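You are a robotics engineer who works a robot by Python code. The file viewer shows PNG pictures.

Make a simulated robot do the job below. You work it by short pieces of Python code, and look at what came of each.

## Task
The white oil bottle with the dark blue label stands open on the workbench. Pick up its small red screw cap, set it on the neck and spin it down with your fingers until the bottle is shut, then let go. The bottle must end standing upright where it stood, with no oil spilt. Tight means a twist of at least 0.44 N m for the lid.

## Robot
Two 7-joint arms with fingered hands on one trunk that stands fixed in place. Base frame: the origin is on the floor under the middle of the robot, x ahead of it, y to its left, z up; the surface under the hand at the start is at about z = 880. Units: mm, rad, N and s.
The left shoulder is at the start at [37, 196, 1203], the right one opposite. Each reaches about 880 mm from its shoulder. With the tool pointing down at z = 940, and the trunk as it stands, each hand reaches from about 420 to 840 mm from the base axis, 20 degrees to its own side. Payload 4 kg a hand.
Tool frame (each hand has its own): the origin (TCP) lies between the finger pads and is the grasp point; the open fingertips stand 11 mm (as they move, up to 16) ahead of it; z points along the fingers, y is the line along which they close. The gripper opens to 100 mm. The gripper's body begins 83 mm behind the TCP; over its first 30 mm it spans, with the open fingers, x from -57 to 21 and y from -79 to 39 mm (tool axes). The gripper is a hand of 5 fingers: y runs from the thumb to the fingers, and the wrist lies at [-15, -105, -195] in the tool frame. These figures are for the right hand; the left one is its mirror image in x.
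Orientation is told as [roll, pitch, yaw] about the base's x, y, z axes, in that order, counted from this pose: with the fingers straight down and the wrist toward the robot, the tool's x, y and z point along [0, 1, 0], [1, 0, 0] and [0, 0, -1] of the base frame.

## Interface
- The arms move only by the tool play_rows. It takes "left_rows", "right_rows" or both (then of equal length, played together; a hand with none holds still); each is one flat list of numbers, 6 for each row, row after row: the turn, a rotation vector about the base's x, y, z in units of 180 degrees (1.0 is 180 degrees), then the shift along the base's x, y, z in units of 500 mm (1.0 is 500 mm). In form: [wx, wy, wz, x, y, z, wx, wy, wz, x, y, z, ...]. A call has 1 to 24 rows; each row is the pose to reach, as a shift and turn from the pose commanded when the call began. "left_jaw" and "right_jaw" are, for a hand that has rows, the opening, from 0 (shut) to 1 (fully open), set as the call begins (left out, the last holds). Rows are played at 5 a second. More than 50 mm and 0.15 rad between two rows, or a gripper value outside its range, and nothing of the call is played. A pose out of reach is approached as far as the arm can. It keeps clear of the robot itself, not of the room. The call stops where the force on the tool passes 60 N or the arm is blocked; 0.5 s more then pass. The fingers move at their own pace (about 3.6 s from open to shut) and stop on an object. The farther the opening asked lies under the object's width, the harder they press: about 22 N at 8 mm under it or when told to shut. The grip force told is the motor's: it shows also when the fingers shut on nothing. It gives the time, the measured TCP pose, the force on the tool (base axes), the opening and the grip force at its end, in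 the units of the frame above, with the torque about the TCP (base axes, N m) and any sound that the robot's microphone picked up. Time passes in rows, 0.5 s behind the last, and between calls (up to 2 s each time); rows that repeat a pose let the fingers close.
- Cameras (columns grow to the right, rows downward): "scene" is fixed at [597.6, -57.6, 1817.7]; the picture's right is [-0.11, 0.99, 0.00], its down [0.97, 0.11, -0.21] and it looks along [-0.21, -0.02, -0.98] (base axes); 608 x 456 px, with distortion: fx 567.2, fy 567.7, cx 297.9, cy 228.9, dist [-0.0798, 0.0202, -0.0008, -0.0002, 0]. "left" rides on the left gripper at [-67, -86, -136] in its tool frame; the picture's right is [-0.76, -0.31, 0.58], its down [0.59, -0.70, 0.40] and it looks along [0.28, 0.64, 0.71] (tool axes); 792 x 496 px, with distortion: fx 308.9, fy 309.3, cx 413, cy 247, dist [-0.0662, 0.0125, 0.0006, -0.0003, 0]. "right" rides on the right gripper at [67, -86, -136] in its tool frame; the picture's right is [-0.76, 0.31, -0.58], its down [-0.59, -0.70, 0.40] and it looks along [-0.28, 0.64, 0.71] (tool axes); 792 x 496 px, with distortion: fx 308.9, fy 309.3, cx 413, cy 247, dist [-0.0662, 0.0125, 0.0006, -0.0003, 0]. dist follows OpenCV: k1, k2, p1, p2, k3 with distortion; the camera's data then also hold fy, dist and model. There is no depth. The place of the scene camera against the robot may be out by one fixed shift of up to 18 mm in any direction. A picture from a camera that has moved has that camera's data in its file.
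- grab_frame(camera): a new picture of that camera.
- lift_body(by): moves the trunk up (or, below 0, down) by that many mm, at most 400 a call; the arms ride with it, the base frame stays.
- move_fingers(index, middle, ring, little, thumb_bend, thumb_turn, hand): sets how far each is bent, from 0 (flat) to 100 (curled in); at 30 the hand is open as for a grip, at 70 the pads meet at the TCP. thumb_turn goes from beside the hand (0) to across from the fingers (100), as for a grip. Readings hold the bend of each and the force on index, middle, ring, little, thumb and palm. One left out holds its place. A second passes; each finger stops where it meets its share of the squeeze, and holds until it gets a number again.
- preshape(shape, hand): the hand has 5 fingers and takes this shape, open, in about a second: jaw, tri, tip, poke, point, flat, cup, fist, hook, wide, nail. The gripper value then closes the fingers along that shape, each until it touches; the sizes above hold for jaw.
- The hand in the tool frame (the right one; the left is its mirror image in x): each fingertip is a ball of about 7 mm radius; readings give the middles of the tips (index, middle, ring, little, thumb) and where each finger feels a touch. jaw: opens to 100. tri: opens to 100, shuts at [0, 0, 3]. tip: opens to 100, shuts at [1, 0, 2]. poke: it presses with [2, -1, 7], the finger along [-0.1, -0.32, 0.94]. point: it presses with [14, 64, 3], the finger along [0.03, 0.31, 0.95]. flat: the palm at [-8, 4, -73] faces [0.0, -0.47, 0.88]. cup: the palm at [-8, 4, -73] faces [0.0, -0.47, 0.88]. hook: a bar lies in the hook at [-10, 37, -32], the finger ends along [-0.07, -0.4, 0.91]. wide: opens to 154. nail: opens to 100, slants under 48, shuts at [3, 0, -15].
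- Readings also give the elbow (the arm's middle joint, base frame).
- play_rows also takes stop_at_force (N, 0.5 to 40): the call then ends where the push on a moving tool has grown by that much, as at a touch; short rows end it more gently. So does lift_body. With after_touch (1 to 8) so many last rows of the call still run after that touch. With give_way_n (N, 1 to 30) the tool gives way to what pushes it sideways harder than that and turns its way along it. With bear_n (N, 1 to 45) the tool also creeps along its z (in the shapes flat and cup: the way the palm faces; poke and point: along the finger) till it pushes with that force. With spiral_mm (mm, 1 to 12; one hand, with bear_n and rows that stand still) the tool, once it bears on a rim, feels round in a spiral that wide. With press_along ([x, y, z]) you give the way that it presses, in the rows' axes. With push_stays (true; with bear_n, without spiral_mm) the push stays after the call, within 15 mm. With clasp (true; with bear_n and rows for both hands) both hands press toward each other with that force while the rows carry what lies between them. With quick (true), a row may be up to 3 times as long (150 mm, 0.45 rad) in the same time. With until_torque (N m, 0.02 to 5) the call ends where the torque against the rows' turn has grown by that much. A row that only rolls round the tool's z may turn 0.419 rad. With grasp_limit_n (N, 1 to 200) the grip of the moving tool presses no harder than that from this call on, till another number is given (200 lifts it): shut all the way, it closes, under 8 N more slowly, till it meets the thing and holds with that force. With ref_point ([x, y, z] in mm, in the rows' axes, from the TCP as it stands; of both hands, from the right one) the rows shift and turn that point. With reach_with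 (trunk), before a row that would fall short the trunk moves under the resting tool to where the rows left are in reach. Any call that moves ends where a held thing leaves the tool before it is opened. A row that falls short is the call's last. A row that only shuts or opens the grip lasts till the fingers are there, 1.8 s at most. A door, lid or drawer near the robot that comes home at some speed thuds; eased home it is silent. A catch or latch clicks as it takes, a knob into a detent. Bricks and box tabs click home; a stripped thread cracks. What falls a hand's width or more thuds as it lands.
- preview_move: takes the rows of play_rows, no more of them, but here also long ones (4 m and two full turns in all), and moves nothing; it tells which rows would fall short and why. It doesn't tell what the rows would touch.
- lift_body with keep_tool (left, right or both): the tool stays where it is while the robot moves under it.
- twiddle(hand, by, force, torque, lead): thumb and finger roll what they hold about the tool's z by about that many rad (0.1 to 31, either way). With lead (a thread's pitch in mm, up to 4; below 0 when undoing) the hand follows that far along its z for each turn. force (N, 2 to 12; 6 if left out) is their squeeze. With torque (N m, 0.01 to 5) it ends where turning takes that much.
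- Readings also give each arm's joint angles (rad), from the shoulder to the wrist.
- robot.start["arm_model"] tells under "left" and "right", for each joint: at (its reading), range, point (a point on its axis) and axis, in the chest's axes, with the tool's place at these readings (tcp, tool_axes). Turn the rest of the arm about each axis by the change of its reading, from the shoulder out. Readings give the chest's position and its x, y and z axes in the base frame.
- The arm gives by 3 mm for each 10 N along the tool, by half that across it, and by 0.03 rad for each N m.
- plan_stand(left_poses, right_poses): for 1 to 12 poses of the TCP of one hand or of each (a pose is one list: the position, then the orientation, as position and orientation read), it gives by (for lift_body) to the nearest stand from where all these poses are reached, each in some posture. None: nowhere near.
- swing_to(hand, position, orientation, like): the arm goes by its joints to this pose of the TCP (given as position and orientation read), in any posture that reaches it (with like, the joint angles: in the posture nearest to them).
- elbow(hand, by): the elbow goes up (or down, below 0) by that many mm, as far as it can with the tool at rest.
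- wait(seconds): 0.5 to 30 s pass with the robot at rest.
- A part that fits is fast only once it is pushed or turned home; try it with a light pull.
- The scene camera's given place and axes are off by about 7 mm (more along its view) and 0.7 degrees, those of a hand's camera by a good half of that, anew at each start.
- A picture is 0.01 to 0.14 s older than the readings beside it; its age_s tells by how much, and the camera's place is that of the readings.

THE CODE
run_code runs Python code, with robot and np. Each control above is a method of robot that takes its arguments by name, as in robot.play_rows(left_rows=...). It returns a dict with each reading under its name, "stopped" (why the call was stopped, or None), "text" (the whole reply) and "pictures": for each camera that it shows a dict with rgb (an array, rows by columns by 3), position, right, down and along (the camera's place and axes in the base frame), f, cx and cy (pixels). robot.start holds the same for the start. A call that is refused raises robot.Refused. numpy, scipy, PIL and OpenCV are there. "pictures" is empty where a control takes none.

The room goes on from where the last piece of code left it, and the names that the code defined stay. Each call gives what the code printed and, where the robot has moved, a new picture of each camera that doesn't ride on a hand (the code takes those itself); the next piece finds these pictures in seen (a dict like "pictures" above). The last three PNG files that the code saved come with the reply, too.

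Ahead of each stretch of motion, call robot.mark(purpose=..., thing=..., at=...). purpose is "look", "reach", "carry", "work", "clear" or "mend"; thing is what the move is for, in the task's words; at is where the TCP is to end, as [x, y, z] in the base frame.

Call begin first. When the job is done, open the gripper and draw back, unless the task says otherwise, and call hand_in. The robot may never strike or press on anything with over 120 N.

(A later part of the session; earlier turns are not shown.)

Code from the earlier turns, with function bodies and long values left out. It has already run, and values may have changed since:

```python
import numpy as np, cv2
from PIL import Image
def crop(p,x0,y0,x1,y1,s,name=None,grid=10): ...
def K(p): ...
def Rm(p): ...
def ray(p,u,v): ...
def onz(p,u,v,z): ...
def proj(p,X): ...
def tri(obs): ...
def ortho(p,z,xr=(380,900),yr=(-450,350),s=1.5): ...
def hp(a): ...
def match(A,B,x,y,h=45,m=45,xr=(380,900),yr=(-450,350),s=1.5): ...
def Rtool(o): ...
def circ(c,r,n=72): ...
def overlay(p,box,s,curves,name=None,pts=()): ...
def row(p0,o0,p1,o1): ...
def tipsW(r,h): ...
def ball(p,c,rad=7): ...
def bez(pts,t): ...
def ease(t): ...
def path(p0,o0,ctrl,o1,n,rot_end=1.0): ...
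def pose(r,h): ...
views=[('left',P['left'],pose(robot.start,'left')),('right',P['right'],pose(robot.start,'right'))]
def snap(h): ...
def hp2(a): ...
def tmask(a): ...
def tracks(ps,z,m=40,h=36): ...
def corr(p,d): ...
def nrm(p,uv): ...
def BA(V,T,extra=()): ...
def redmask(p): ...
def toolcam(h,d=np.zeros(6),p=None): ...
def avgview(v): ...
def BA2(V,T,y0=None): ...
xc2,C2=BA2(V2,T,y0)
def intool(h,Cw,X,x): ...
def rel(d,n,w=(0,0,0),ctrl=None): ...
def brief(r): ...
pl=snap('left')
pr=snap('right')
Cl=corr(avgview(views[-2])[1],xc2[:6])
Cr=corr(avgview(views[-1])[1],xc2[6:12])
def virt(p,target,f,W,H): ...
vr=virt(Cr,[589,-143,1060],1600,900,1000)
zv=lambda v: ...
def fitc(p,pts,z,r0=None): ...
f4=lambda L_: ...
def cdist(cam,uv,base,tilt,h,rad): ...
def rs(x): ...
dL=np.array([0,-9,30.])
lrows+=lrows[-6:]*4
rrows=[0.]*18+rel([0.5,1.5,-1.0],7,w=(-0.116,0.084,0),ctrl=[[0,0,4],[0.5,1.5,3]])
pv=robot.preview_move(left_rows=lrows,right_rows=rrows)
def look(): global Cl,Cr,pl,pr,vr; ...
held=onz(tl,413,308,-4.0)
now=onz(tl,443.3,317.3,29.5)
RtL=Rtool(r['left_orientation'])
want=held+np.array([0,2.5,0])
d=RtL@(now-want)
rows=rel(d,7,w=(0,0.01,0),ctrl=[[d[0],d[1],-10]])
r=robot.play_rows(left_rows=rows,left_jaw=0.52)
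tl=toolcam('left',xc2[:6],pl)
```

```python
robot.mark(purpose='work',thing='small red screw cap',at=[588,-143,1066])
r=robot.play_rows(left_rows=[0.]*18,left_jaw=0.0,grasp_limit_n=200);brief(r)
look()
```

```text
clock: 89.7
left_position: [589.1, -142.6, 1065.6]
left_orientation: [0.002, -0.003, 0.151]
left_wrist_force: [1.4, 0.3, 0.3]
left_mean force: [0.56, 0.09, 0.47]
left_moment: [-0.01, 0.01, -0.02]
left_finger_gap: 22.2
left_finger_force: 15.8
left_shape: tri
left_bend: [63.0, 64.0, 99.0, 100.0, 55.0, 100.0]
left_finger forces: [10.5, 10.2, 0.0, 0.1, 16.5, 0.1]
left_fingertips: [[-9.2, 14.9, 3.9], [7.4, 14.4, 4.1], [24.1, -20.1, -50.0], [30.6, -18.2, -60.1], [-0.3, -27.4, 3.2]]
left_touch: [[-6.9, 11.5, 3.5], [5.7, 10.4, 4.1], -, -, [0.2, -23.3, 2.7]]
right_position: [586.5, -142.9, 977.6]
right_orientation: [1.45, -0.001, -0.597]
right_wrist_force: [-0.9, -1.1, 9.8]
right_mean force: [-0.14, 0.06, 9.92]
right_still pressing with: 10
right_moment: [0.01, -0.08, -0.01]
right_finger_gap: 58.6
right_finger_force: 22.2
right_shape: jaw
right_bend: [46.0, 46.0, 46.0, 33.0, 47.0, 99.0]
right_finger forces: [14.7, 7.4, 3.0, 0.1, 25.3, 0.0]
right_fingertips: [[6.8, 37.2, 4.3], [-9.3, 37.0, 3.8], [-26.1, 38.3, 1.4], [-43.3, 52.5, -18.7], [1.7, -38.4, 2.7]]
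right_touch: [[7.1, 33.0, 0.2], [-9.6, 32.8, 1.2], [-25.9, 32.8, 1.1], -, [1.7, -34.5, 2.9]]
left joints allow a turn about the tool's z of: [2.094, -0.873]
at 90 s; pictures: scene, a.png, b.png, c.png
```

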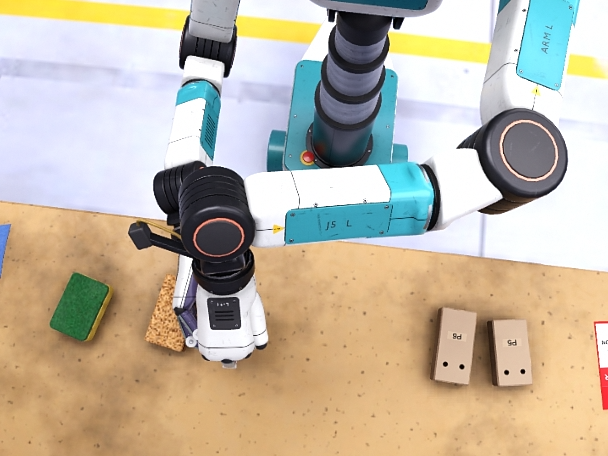

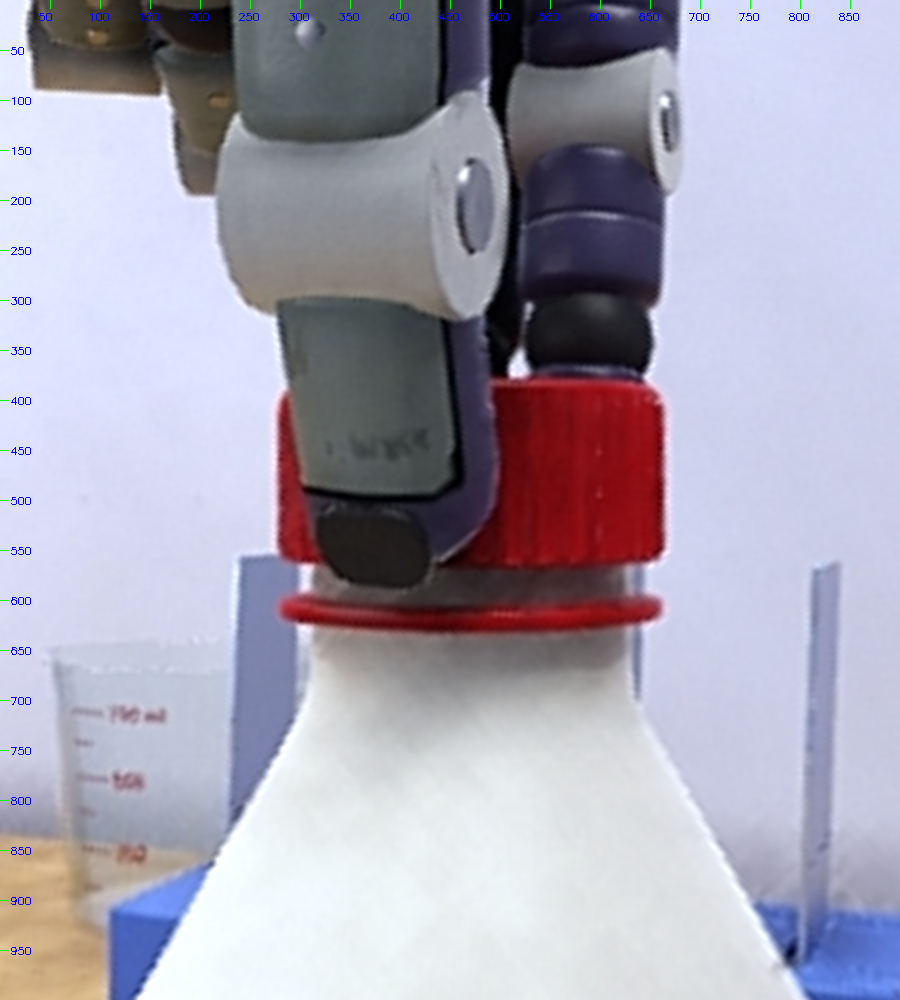

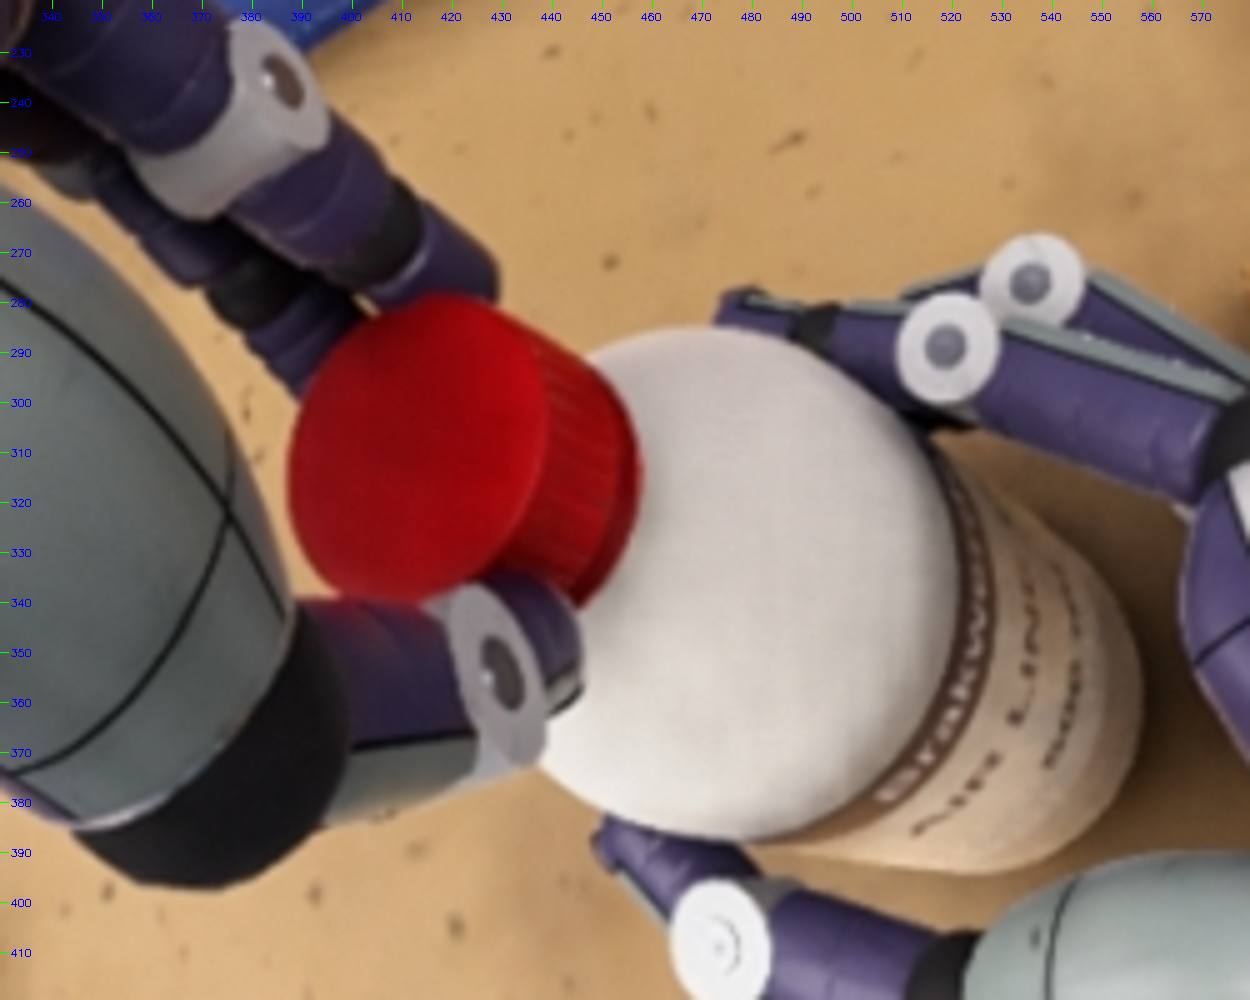

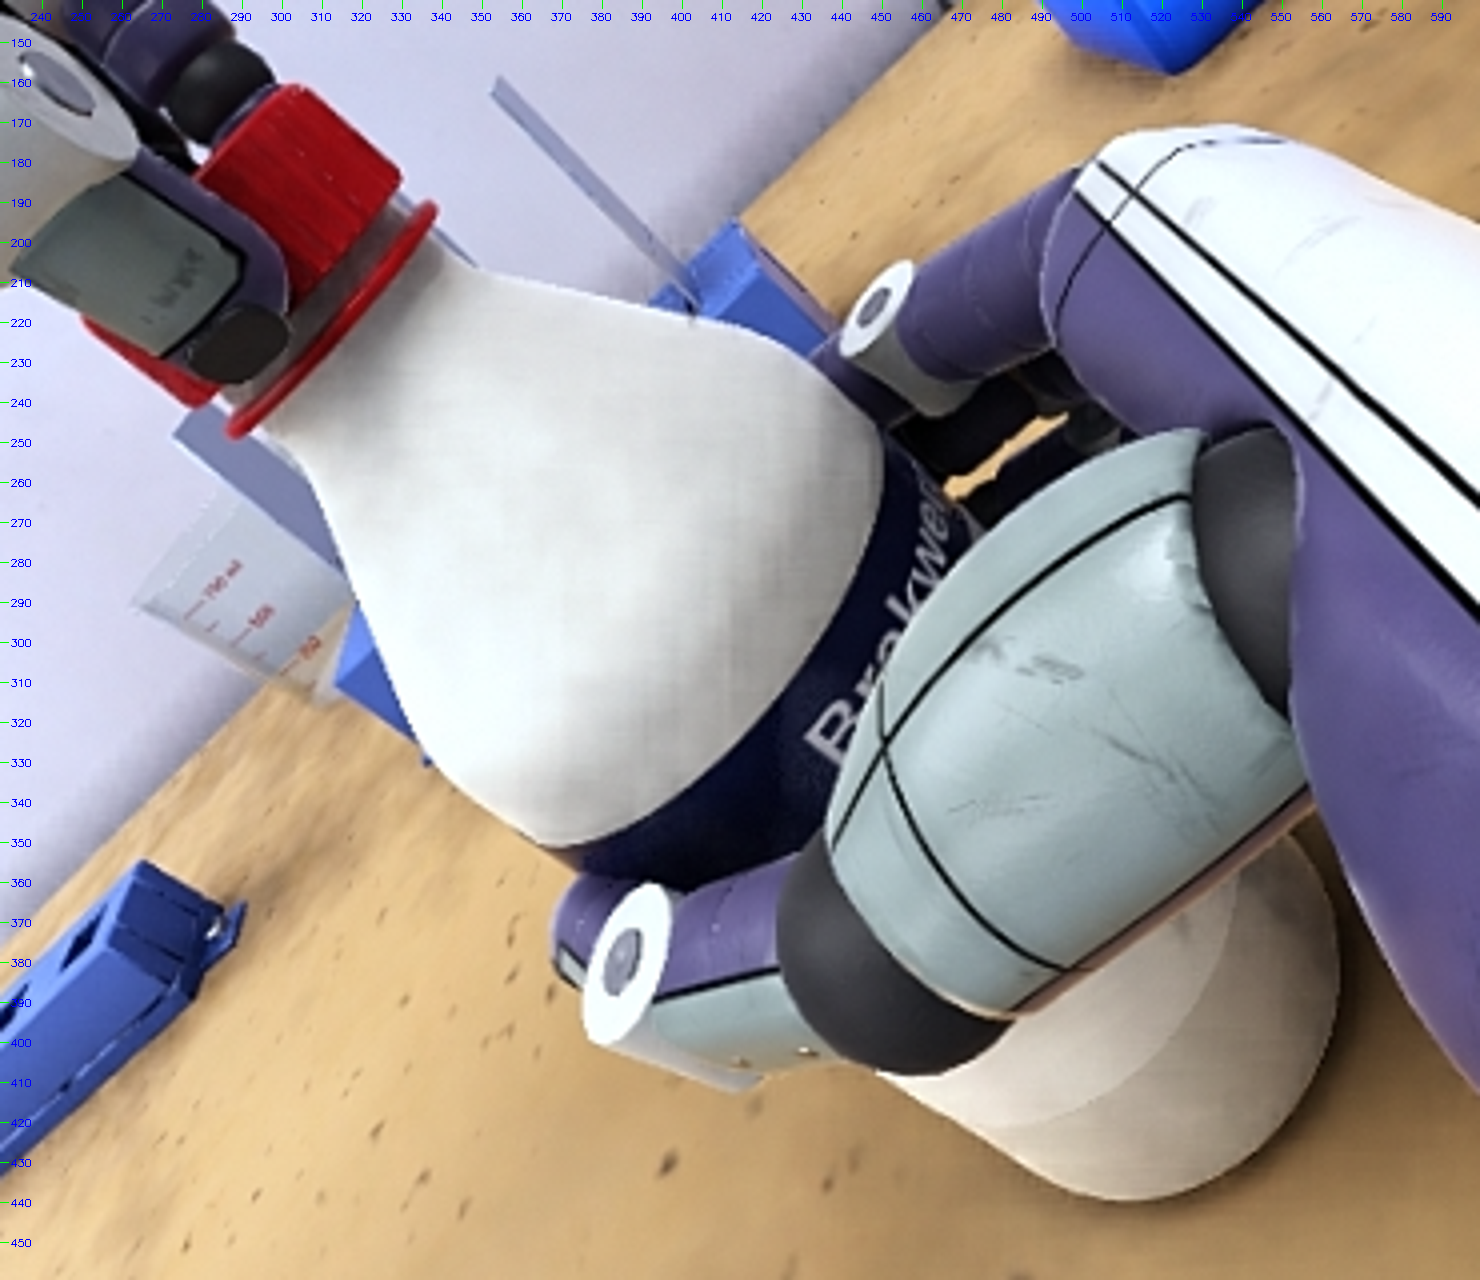

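```python
def turn(ang,n,tq,c=(-1,-5,0),lead=3.0,**kw):
    global r
    ref=Rtool(r['left_orientation'])@np.array(c,float);rows=[]
    for i in range(1,n+1):
        a=ang*i/n;rows+=[0,0,-a/np.pi,0,0,-lead*a/(2*np.pi)/500]
    r=robot.play_rows(left_rows=[float(v) for v in rows],ref_point=[float(v) for v in ref],until_torque=tq,**kw);brief(r)
pr_a=pr
turn(0.45,9,0.5)
look()
```

```text
clock: 92.9
left_position: [588.8, -143.7, 1066.4]
left_orientation: [0.005, -0.003, -0.281]
left_wrist_force: [1.6, 0.8, 0.0]
left_moment: [0.08, 0.0, 0.49]
left_finger_gap: 20.1
left_finger_force: 22.2
left_shape: tri
left_bend: [62.0, 66.0, 100.0, 100.0, 55.0, 99.0]
left_finger forces: [10.0, 18.9, 0.0, 0.0, 25.6, 0.0]
left_fingertips: [[-9.2, 16.3, 4.2], [9.1, 12.4, 3.5], [22.8, -19.5, -54.7], [32.1, -16.8, -62.1], [-3.7, -26.3, 2.6]]
left_touch: [[-8.2, 12.1, 3.2], [7.4, 9.4, 4.2], -, -, [-3.3, -23.0, 2.4]]
right_position: [587.6, -143.8, 977.7]
right_orientation: [1.447, -0.003, -0.613]
right_wrist_force: [1.0, -0.7, 10.9]
right_still pressing with: 10
right_moment: [0.07, 0.09, -0.47]
right_finger_gap: 58.0
right_finger_force: 21.7
right_shape: jaw
right_bend: [46.0, 46.0, 46.0, 33.0, 47.0, 99.0]
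right_finger forces: [13.8, 6.4, 3.6, 0.0, 24.3, 0.0]
right_fingertips: [[6.8, 37.2, 4.3], [-8.9, 37.0, 4.4], [-26.1, 38.3, 1.4], [-43.3, 52.5, -18.7], [1.7, -38.4, 2.7]]
right_touch: [[7.1, 32.8, -1.8], [-8.4, 33.2, 1.4], [-26.1, 32.8, 1.1], -, [2.2, -34.0, 3.2]]
left joints allow a turn about the tool's z of: [1.571, -1.222]
at 93 s; pictures: scene, a.png, b.png, c.png
```

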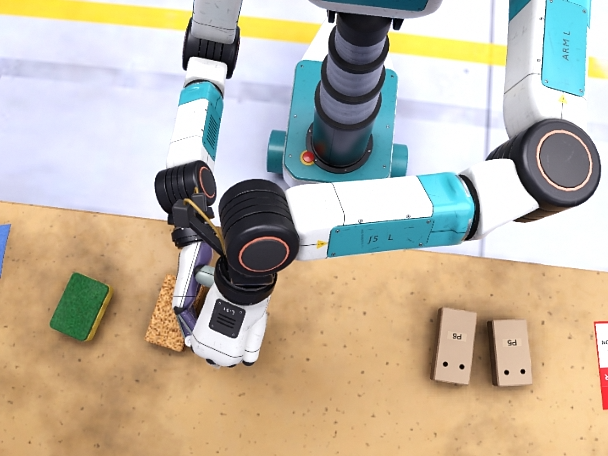

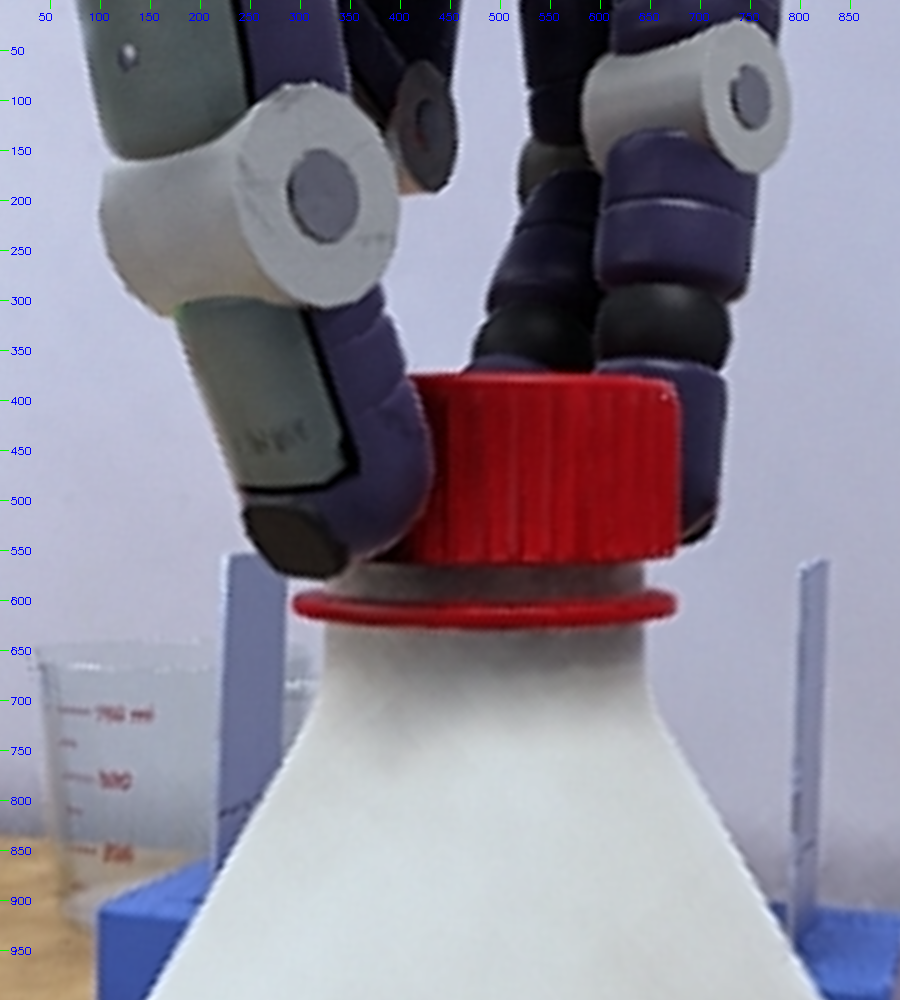

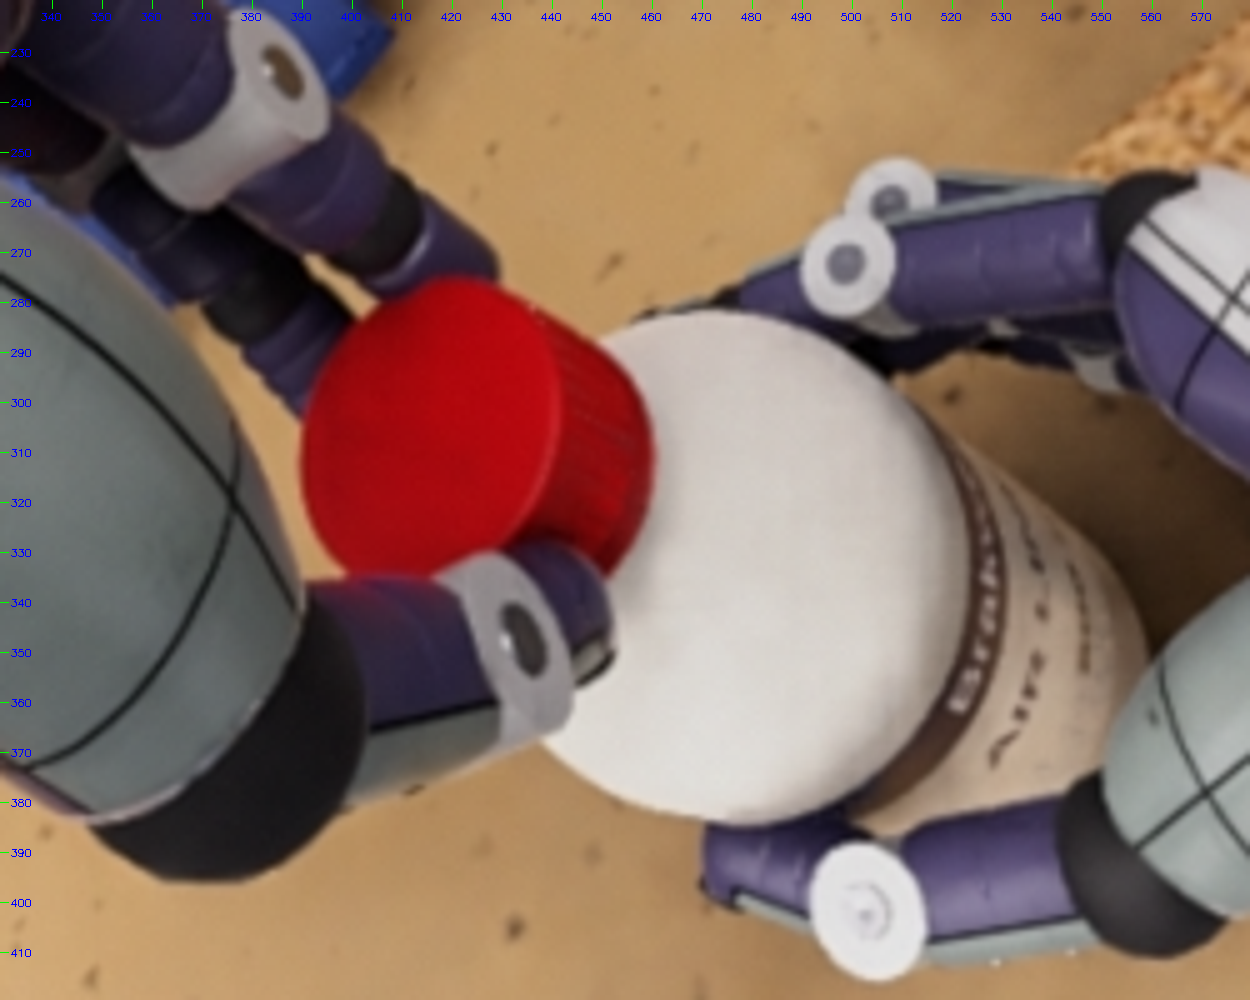

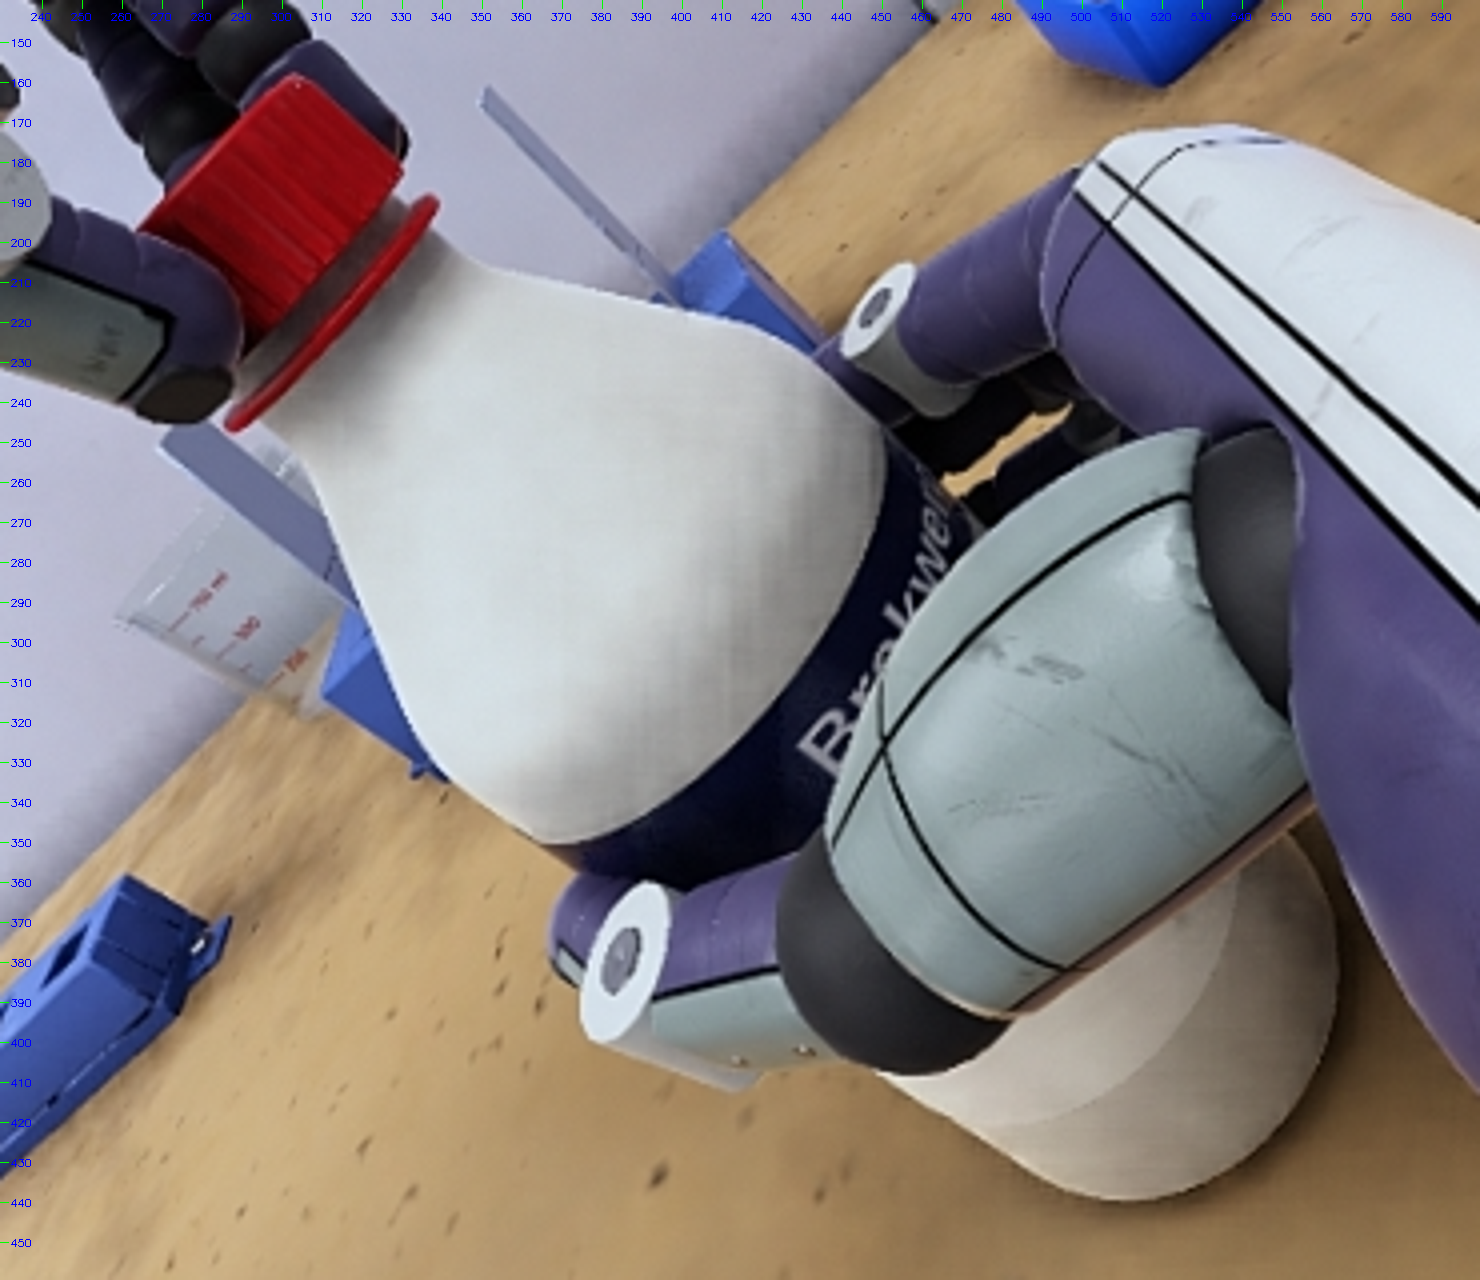

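```python
pr_b=pr;vr_b=vr
turn(0.2,6,0.1,c=(-2,-4.5,0))
look()
Image.fromarray(np.vstack([crop(vr_b,250,340,750,660,2,None,50),crop(vr,250,340,750,660,2,None,50)])).save('a.png')
```

```text
clock: 94.6
left_position: [590.7, -146.1, 1068.1]
left_orientation: [0.004, -0.011, -0.496]
left_wrist_force: [9.0, -1.9, -0.1]
left_moment: [0.05, 0.0, 0.04]
left_finger_gap: 0.2
left_finger_force: 22.2
left_shape: tri
left_bend: [72.0, 71.0, 100.0, 100.0, 67.0, 100.0]
left_finger forces: [8.2, 0.0, 0.0, 0.1, 0.1, 0.0]
left_fingertips: [[-11.1, 1.2, 0.3], [8.6, 2.4, 4.1], [22.8, -19.5, -54.7], [32.1, -16.8, -62.1], [11.1, -0.6, -4.4]]
left_touch: [[-10.7, -3.9, 0.4], -, -, -, -]
right_position: [583.7, -141.3, 979.0]
right_orientation: [1.45, -0.006, -0.599]
right_wrist_force: [-12.1, 3.2, 12.6]
right_still pressing with: 10
right_moment: [0.01, -0.14, -0.1]
right_finger_gap: 55.3
right_finger_force: 21.7
right_shape: jaw
right_bend: [49.0, 49.0, 46.0, 33.0, 46.0, 100.0]
right_finger forces: [12.7, 5.5, 3.3, 0.0, 31.1, 0.0]
right_fingertips: [[8.6, 33.5, 4.3], [-10.5, 33.4, 3.9], [-25.9, 37.1, 1.0], [-43.3, 52.5, -18.7], [-1.3, -40.5, 4.7]]
right_touch: [[8.0, 29.7, -9.8], [-11.7, 28.3, 2.6], [-26.4, 33.5, -3.6], -, [-0.4, -36.2, 2.4]]
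left joints allow a turn about the tool's z of: [1.396, -1.396]
at 95 s; pictures: scene, b.png, c.png, a.png
```

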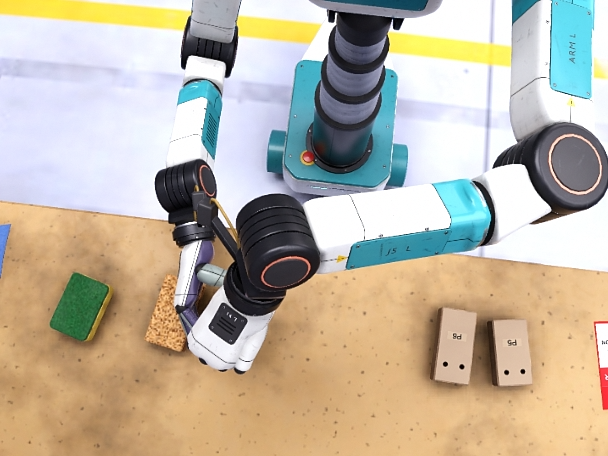

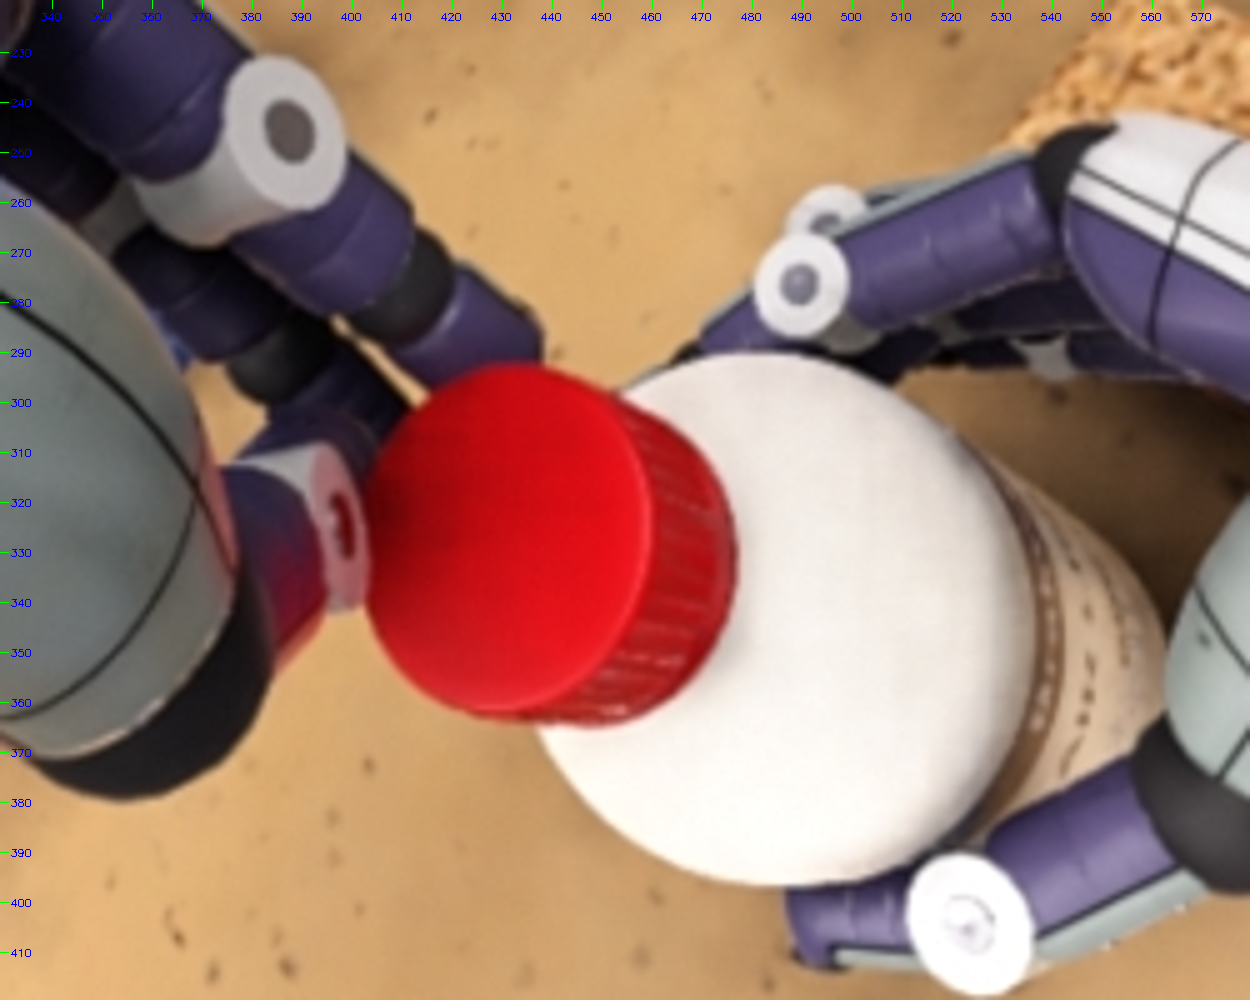

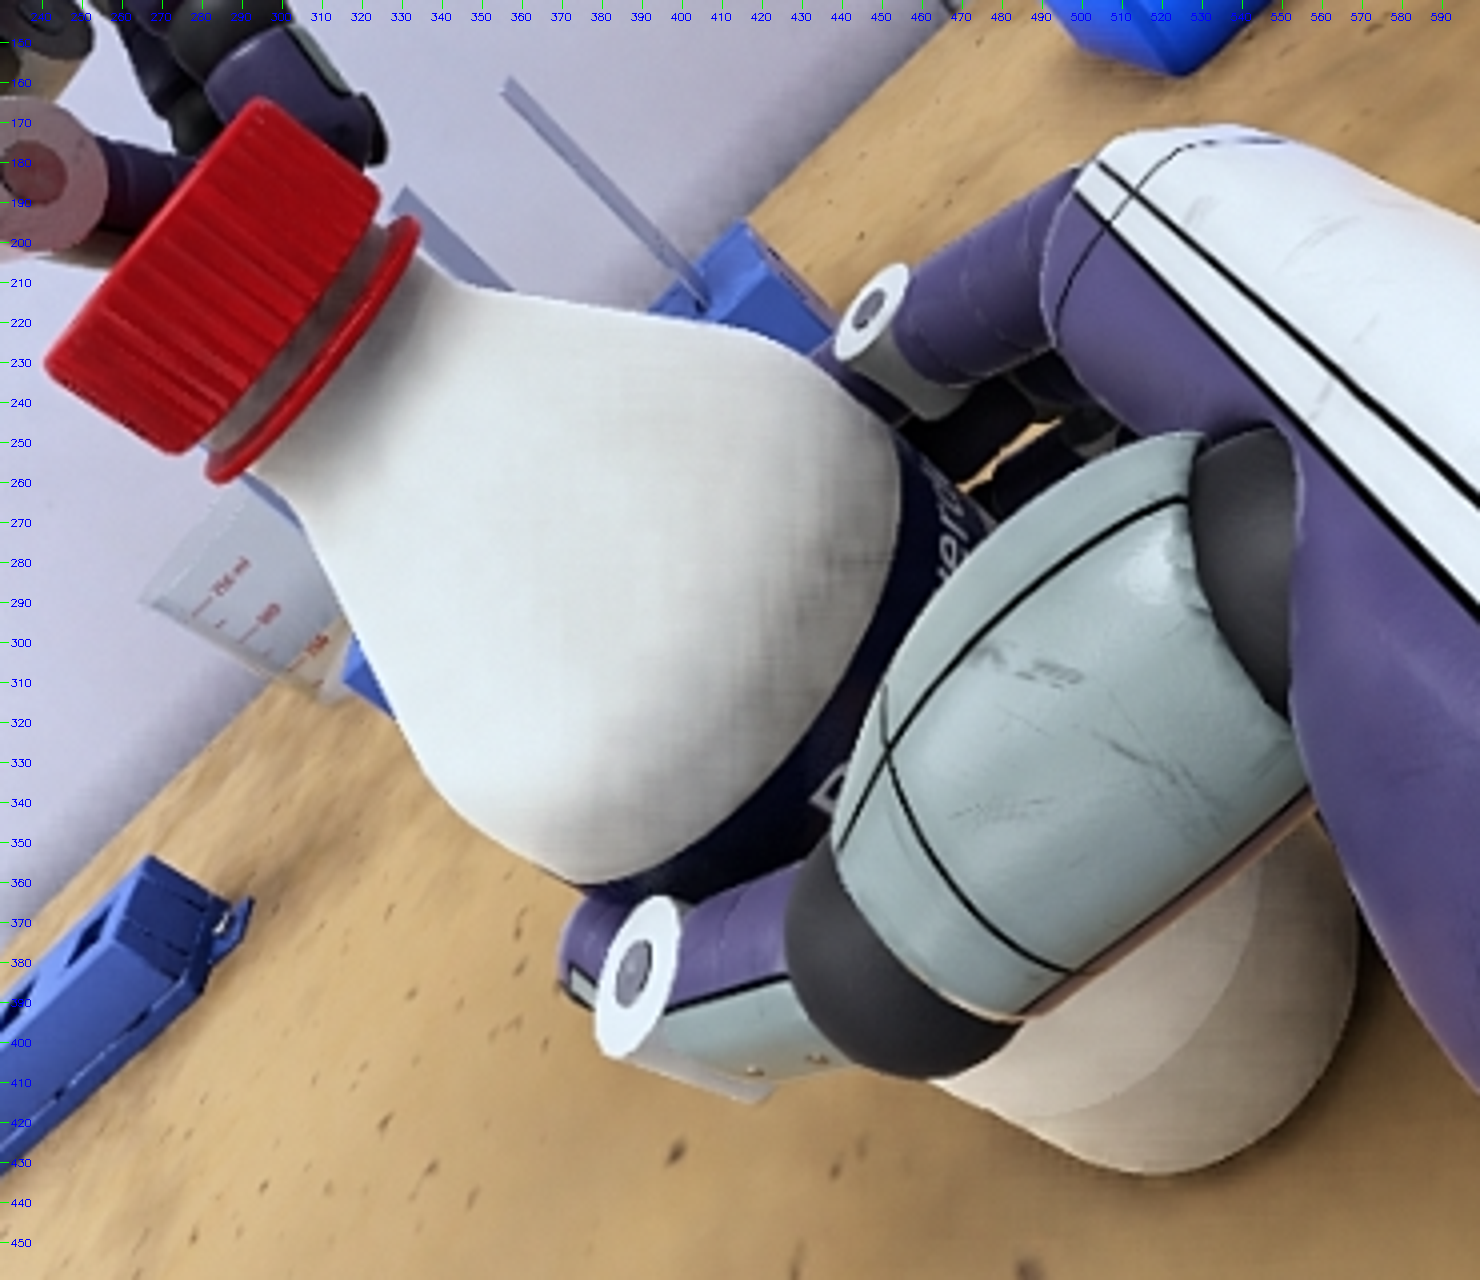

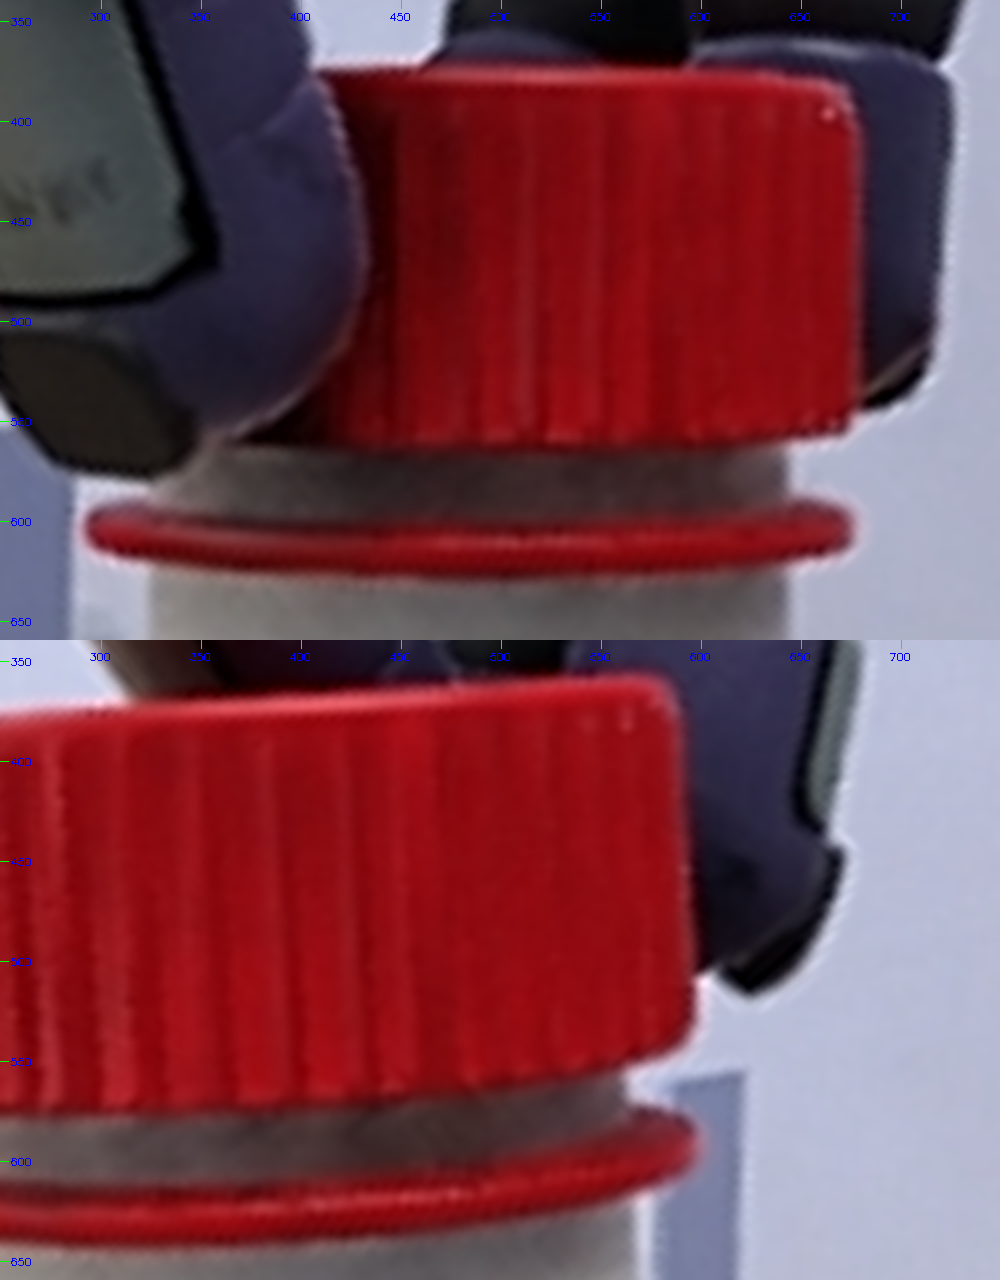

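```python
rv=[v for v in views if v[0]=='right'];print(len(rv))
def capfit(p):
    # ring ends in the right tool camera -> straightened close view
    m=(redmask(p)>0.33).astype('u1');m[:, :225]=0;m[:,360:]=0;m[:140]=0;m[275:]=0
    n,lab,stt,cen=cv2.connectedComponentsWithStats(m);o=np.argsort(-stt[1:,4])+1
    ys,xs=np.nonzero(lab==o[1]);t=xs*0.65-ys*0.76
    e1=np.array([xs[t<t.min()+1.5].mean(),ys[t<t.min()+1.5].mean()]);e2=np.array([xs[t>t.max()-1.5].mean(),ys[t>t.max()-1.5].mean()])
    d1=ray(p,*e1);d2=ray(p,*e2);a=d1+d2;a/=np.linalg.norm(a);rt=d2-d1;w=np.linalg.norm(rt);rt/=w;dn=np.cross(a,rt)
    W,H=520,400;f=440/w
    u,v=np.meshgrid(np.arange(W),np.arange(H));D=np.stack([(u-260)/f,(v-330)/f,np.ones_like(u,float)],-1).reshape(-1,3)@np.array([rt,dn,a])
    uv=proj(p,p['position']+100*D).astype('f4');im=cv2.remap(p['rgb'],uv[:,0].reshape(H,W),uv[:,1].reshape(H,W),cv2.INTER_CUBIC)
    return im
ims=[]
for k in range(len(rv)-9,len(rv)):
    im=capfit(rv[k][1]);cv2.putText(im,str(k),(5,25),0,0.8,(0,160,0),2);ims.append(im)
Image.fromarray(np.vstack([np.hstack(ims[i:i+3]) for i in (0,3,6)])).save('a.png')
print(onz(toolcam('left',xc2[:6],pl),431,327.5,-5))
```

```text
15
[ -7.7654 -20.8613  -5.    ]
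at 95 s; pictures: a.png
```

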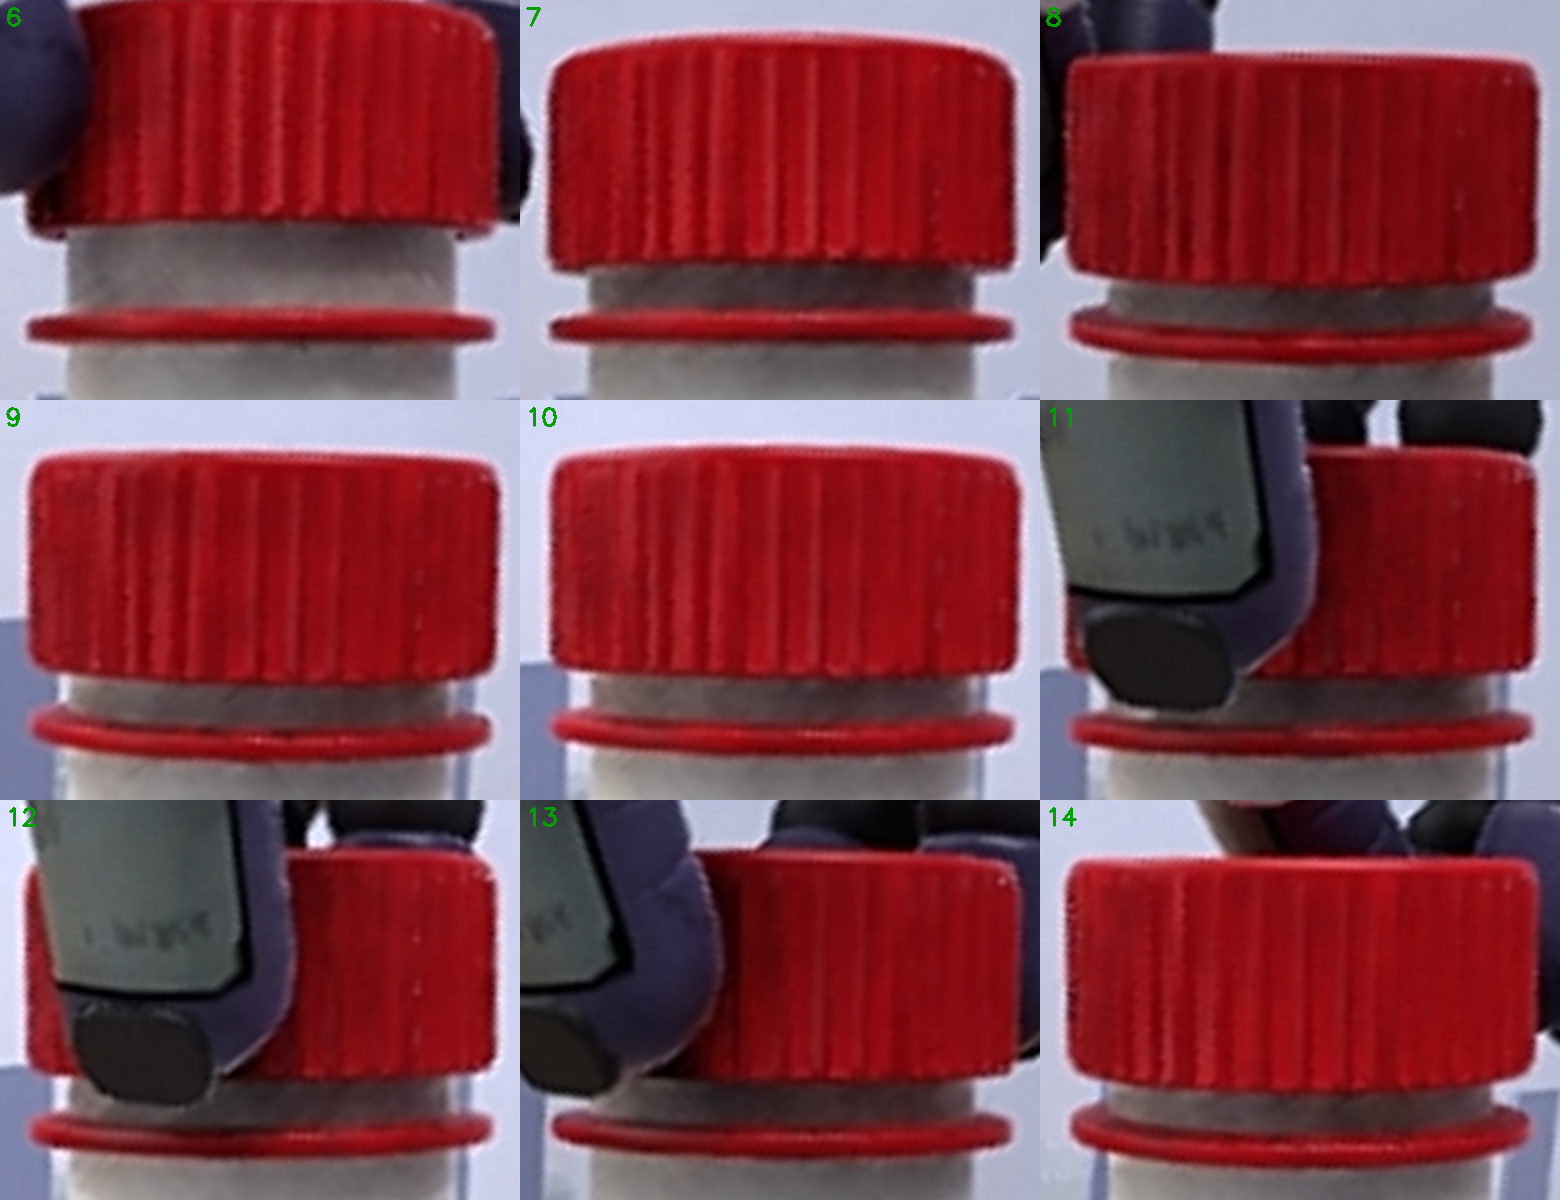

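```python
RtL=Rtool(r['left_orientation'])
d=RtL@np.array([35,22,-55.]);c1=RtL@np.array([10,28,0.]);c2=RtL@np.array([18,32,-10.])
rows=rel(d,12,ctrl=[c1,c2])
pv=robot.preview_move(left_rows=rows);print(pv['text'])
if 'every row is in reach' in pv['text']:
    robot.mark(purpose='clear',thing='small red screw cap',at=[float(v) for v in np.array(r['left_position'])+d])
    r=robot.play_rows(left_rows=rows);brief(r)
    look()
```

```text
every row is in reach
left fingertips at the last pose, as now bent (base frame): [[619.0, -136.0, 1123.0], [630.0, -120.0, 1118.0], [618.0, -97.0, 1178.0], [624.0, -90.0, 1185.0], [628.0, -116.0, 1127.0]]
clock: 95.9
left_position: [611.1, -147.8, 1070.1]
left_orientation: [0.003, -0.007, -0.499]
left_wrist_force: [1.2, -1.0, -0.2]
left_moment: [0.04, -0.01, 0.02]
left_finger_gap: 0.2
left_finger_force: 18.1
left_shape: tri
left_bend: [79.0, 68.0, 100.0, 100.0, 70.0, 100.0]
left_finger forces: [1.3, 0.0, 0.0, 0.0, 0.1, 0.0]
left_fingertips: [[-5.4, -11.2, -4.8], [7.4, 4.6, 5.9], [22.8, -19.5, -54.7], [32.1, -16.8, -62.1], [10.6, 1.0, -3.5]]
left_touch: [[-4.8, -14.9, -3.9], -, -, -, -]
right_position: [588.4, -140.7, 978.3]
right_orientation: [1.45, -0.009, -0.598]
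right_wrist_force: [0.8, 0.6, 9.2]
right_still pressing with: 10
right_moment: [0.0, -0.09, 0.01]
right_finger_gap: 56.5
right_finger_force: 22.2
right_shape: jaw
right_bend: [47.0, 48.0, 46.0, 33.0, 47.0, 99.0]
right_finger forces: [14.8, 6.5, 2.5, 0.1, 21.9, 0.0]
right_fingertips: [[7.2, 35.8, 3.6], [-9.7, 34.4, 4.1], [-26.9, 37.3, 1.3], [-43.3, 52.5, -18.7], [0.7, -39.7, 3.8]]
right_touch: [[8.7, 31.1, -9.6], [-11.2, 30.0, 1.9], [-27.1, 33.6, -3.8], -, [1.7, -34.7, 2.4]]
left joints allow a turn about the tool's z of: [1.222, -1.396]
stopped in row 5 (left hand): the held thing left the tool; the commanded pose is now the measured one
at 96 s; pictures: scene, a.png, b.png, c.png
```

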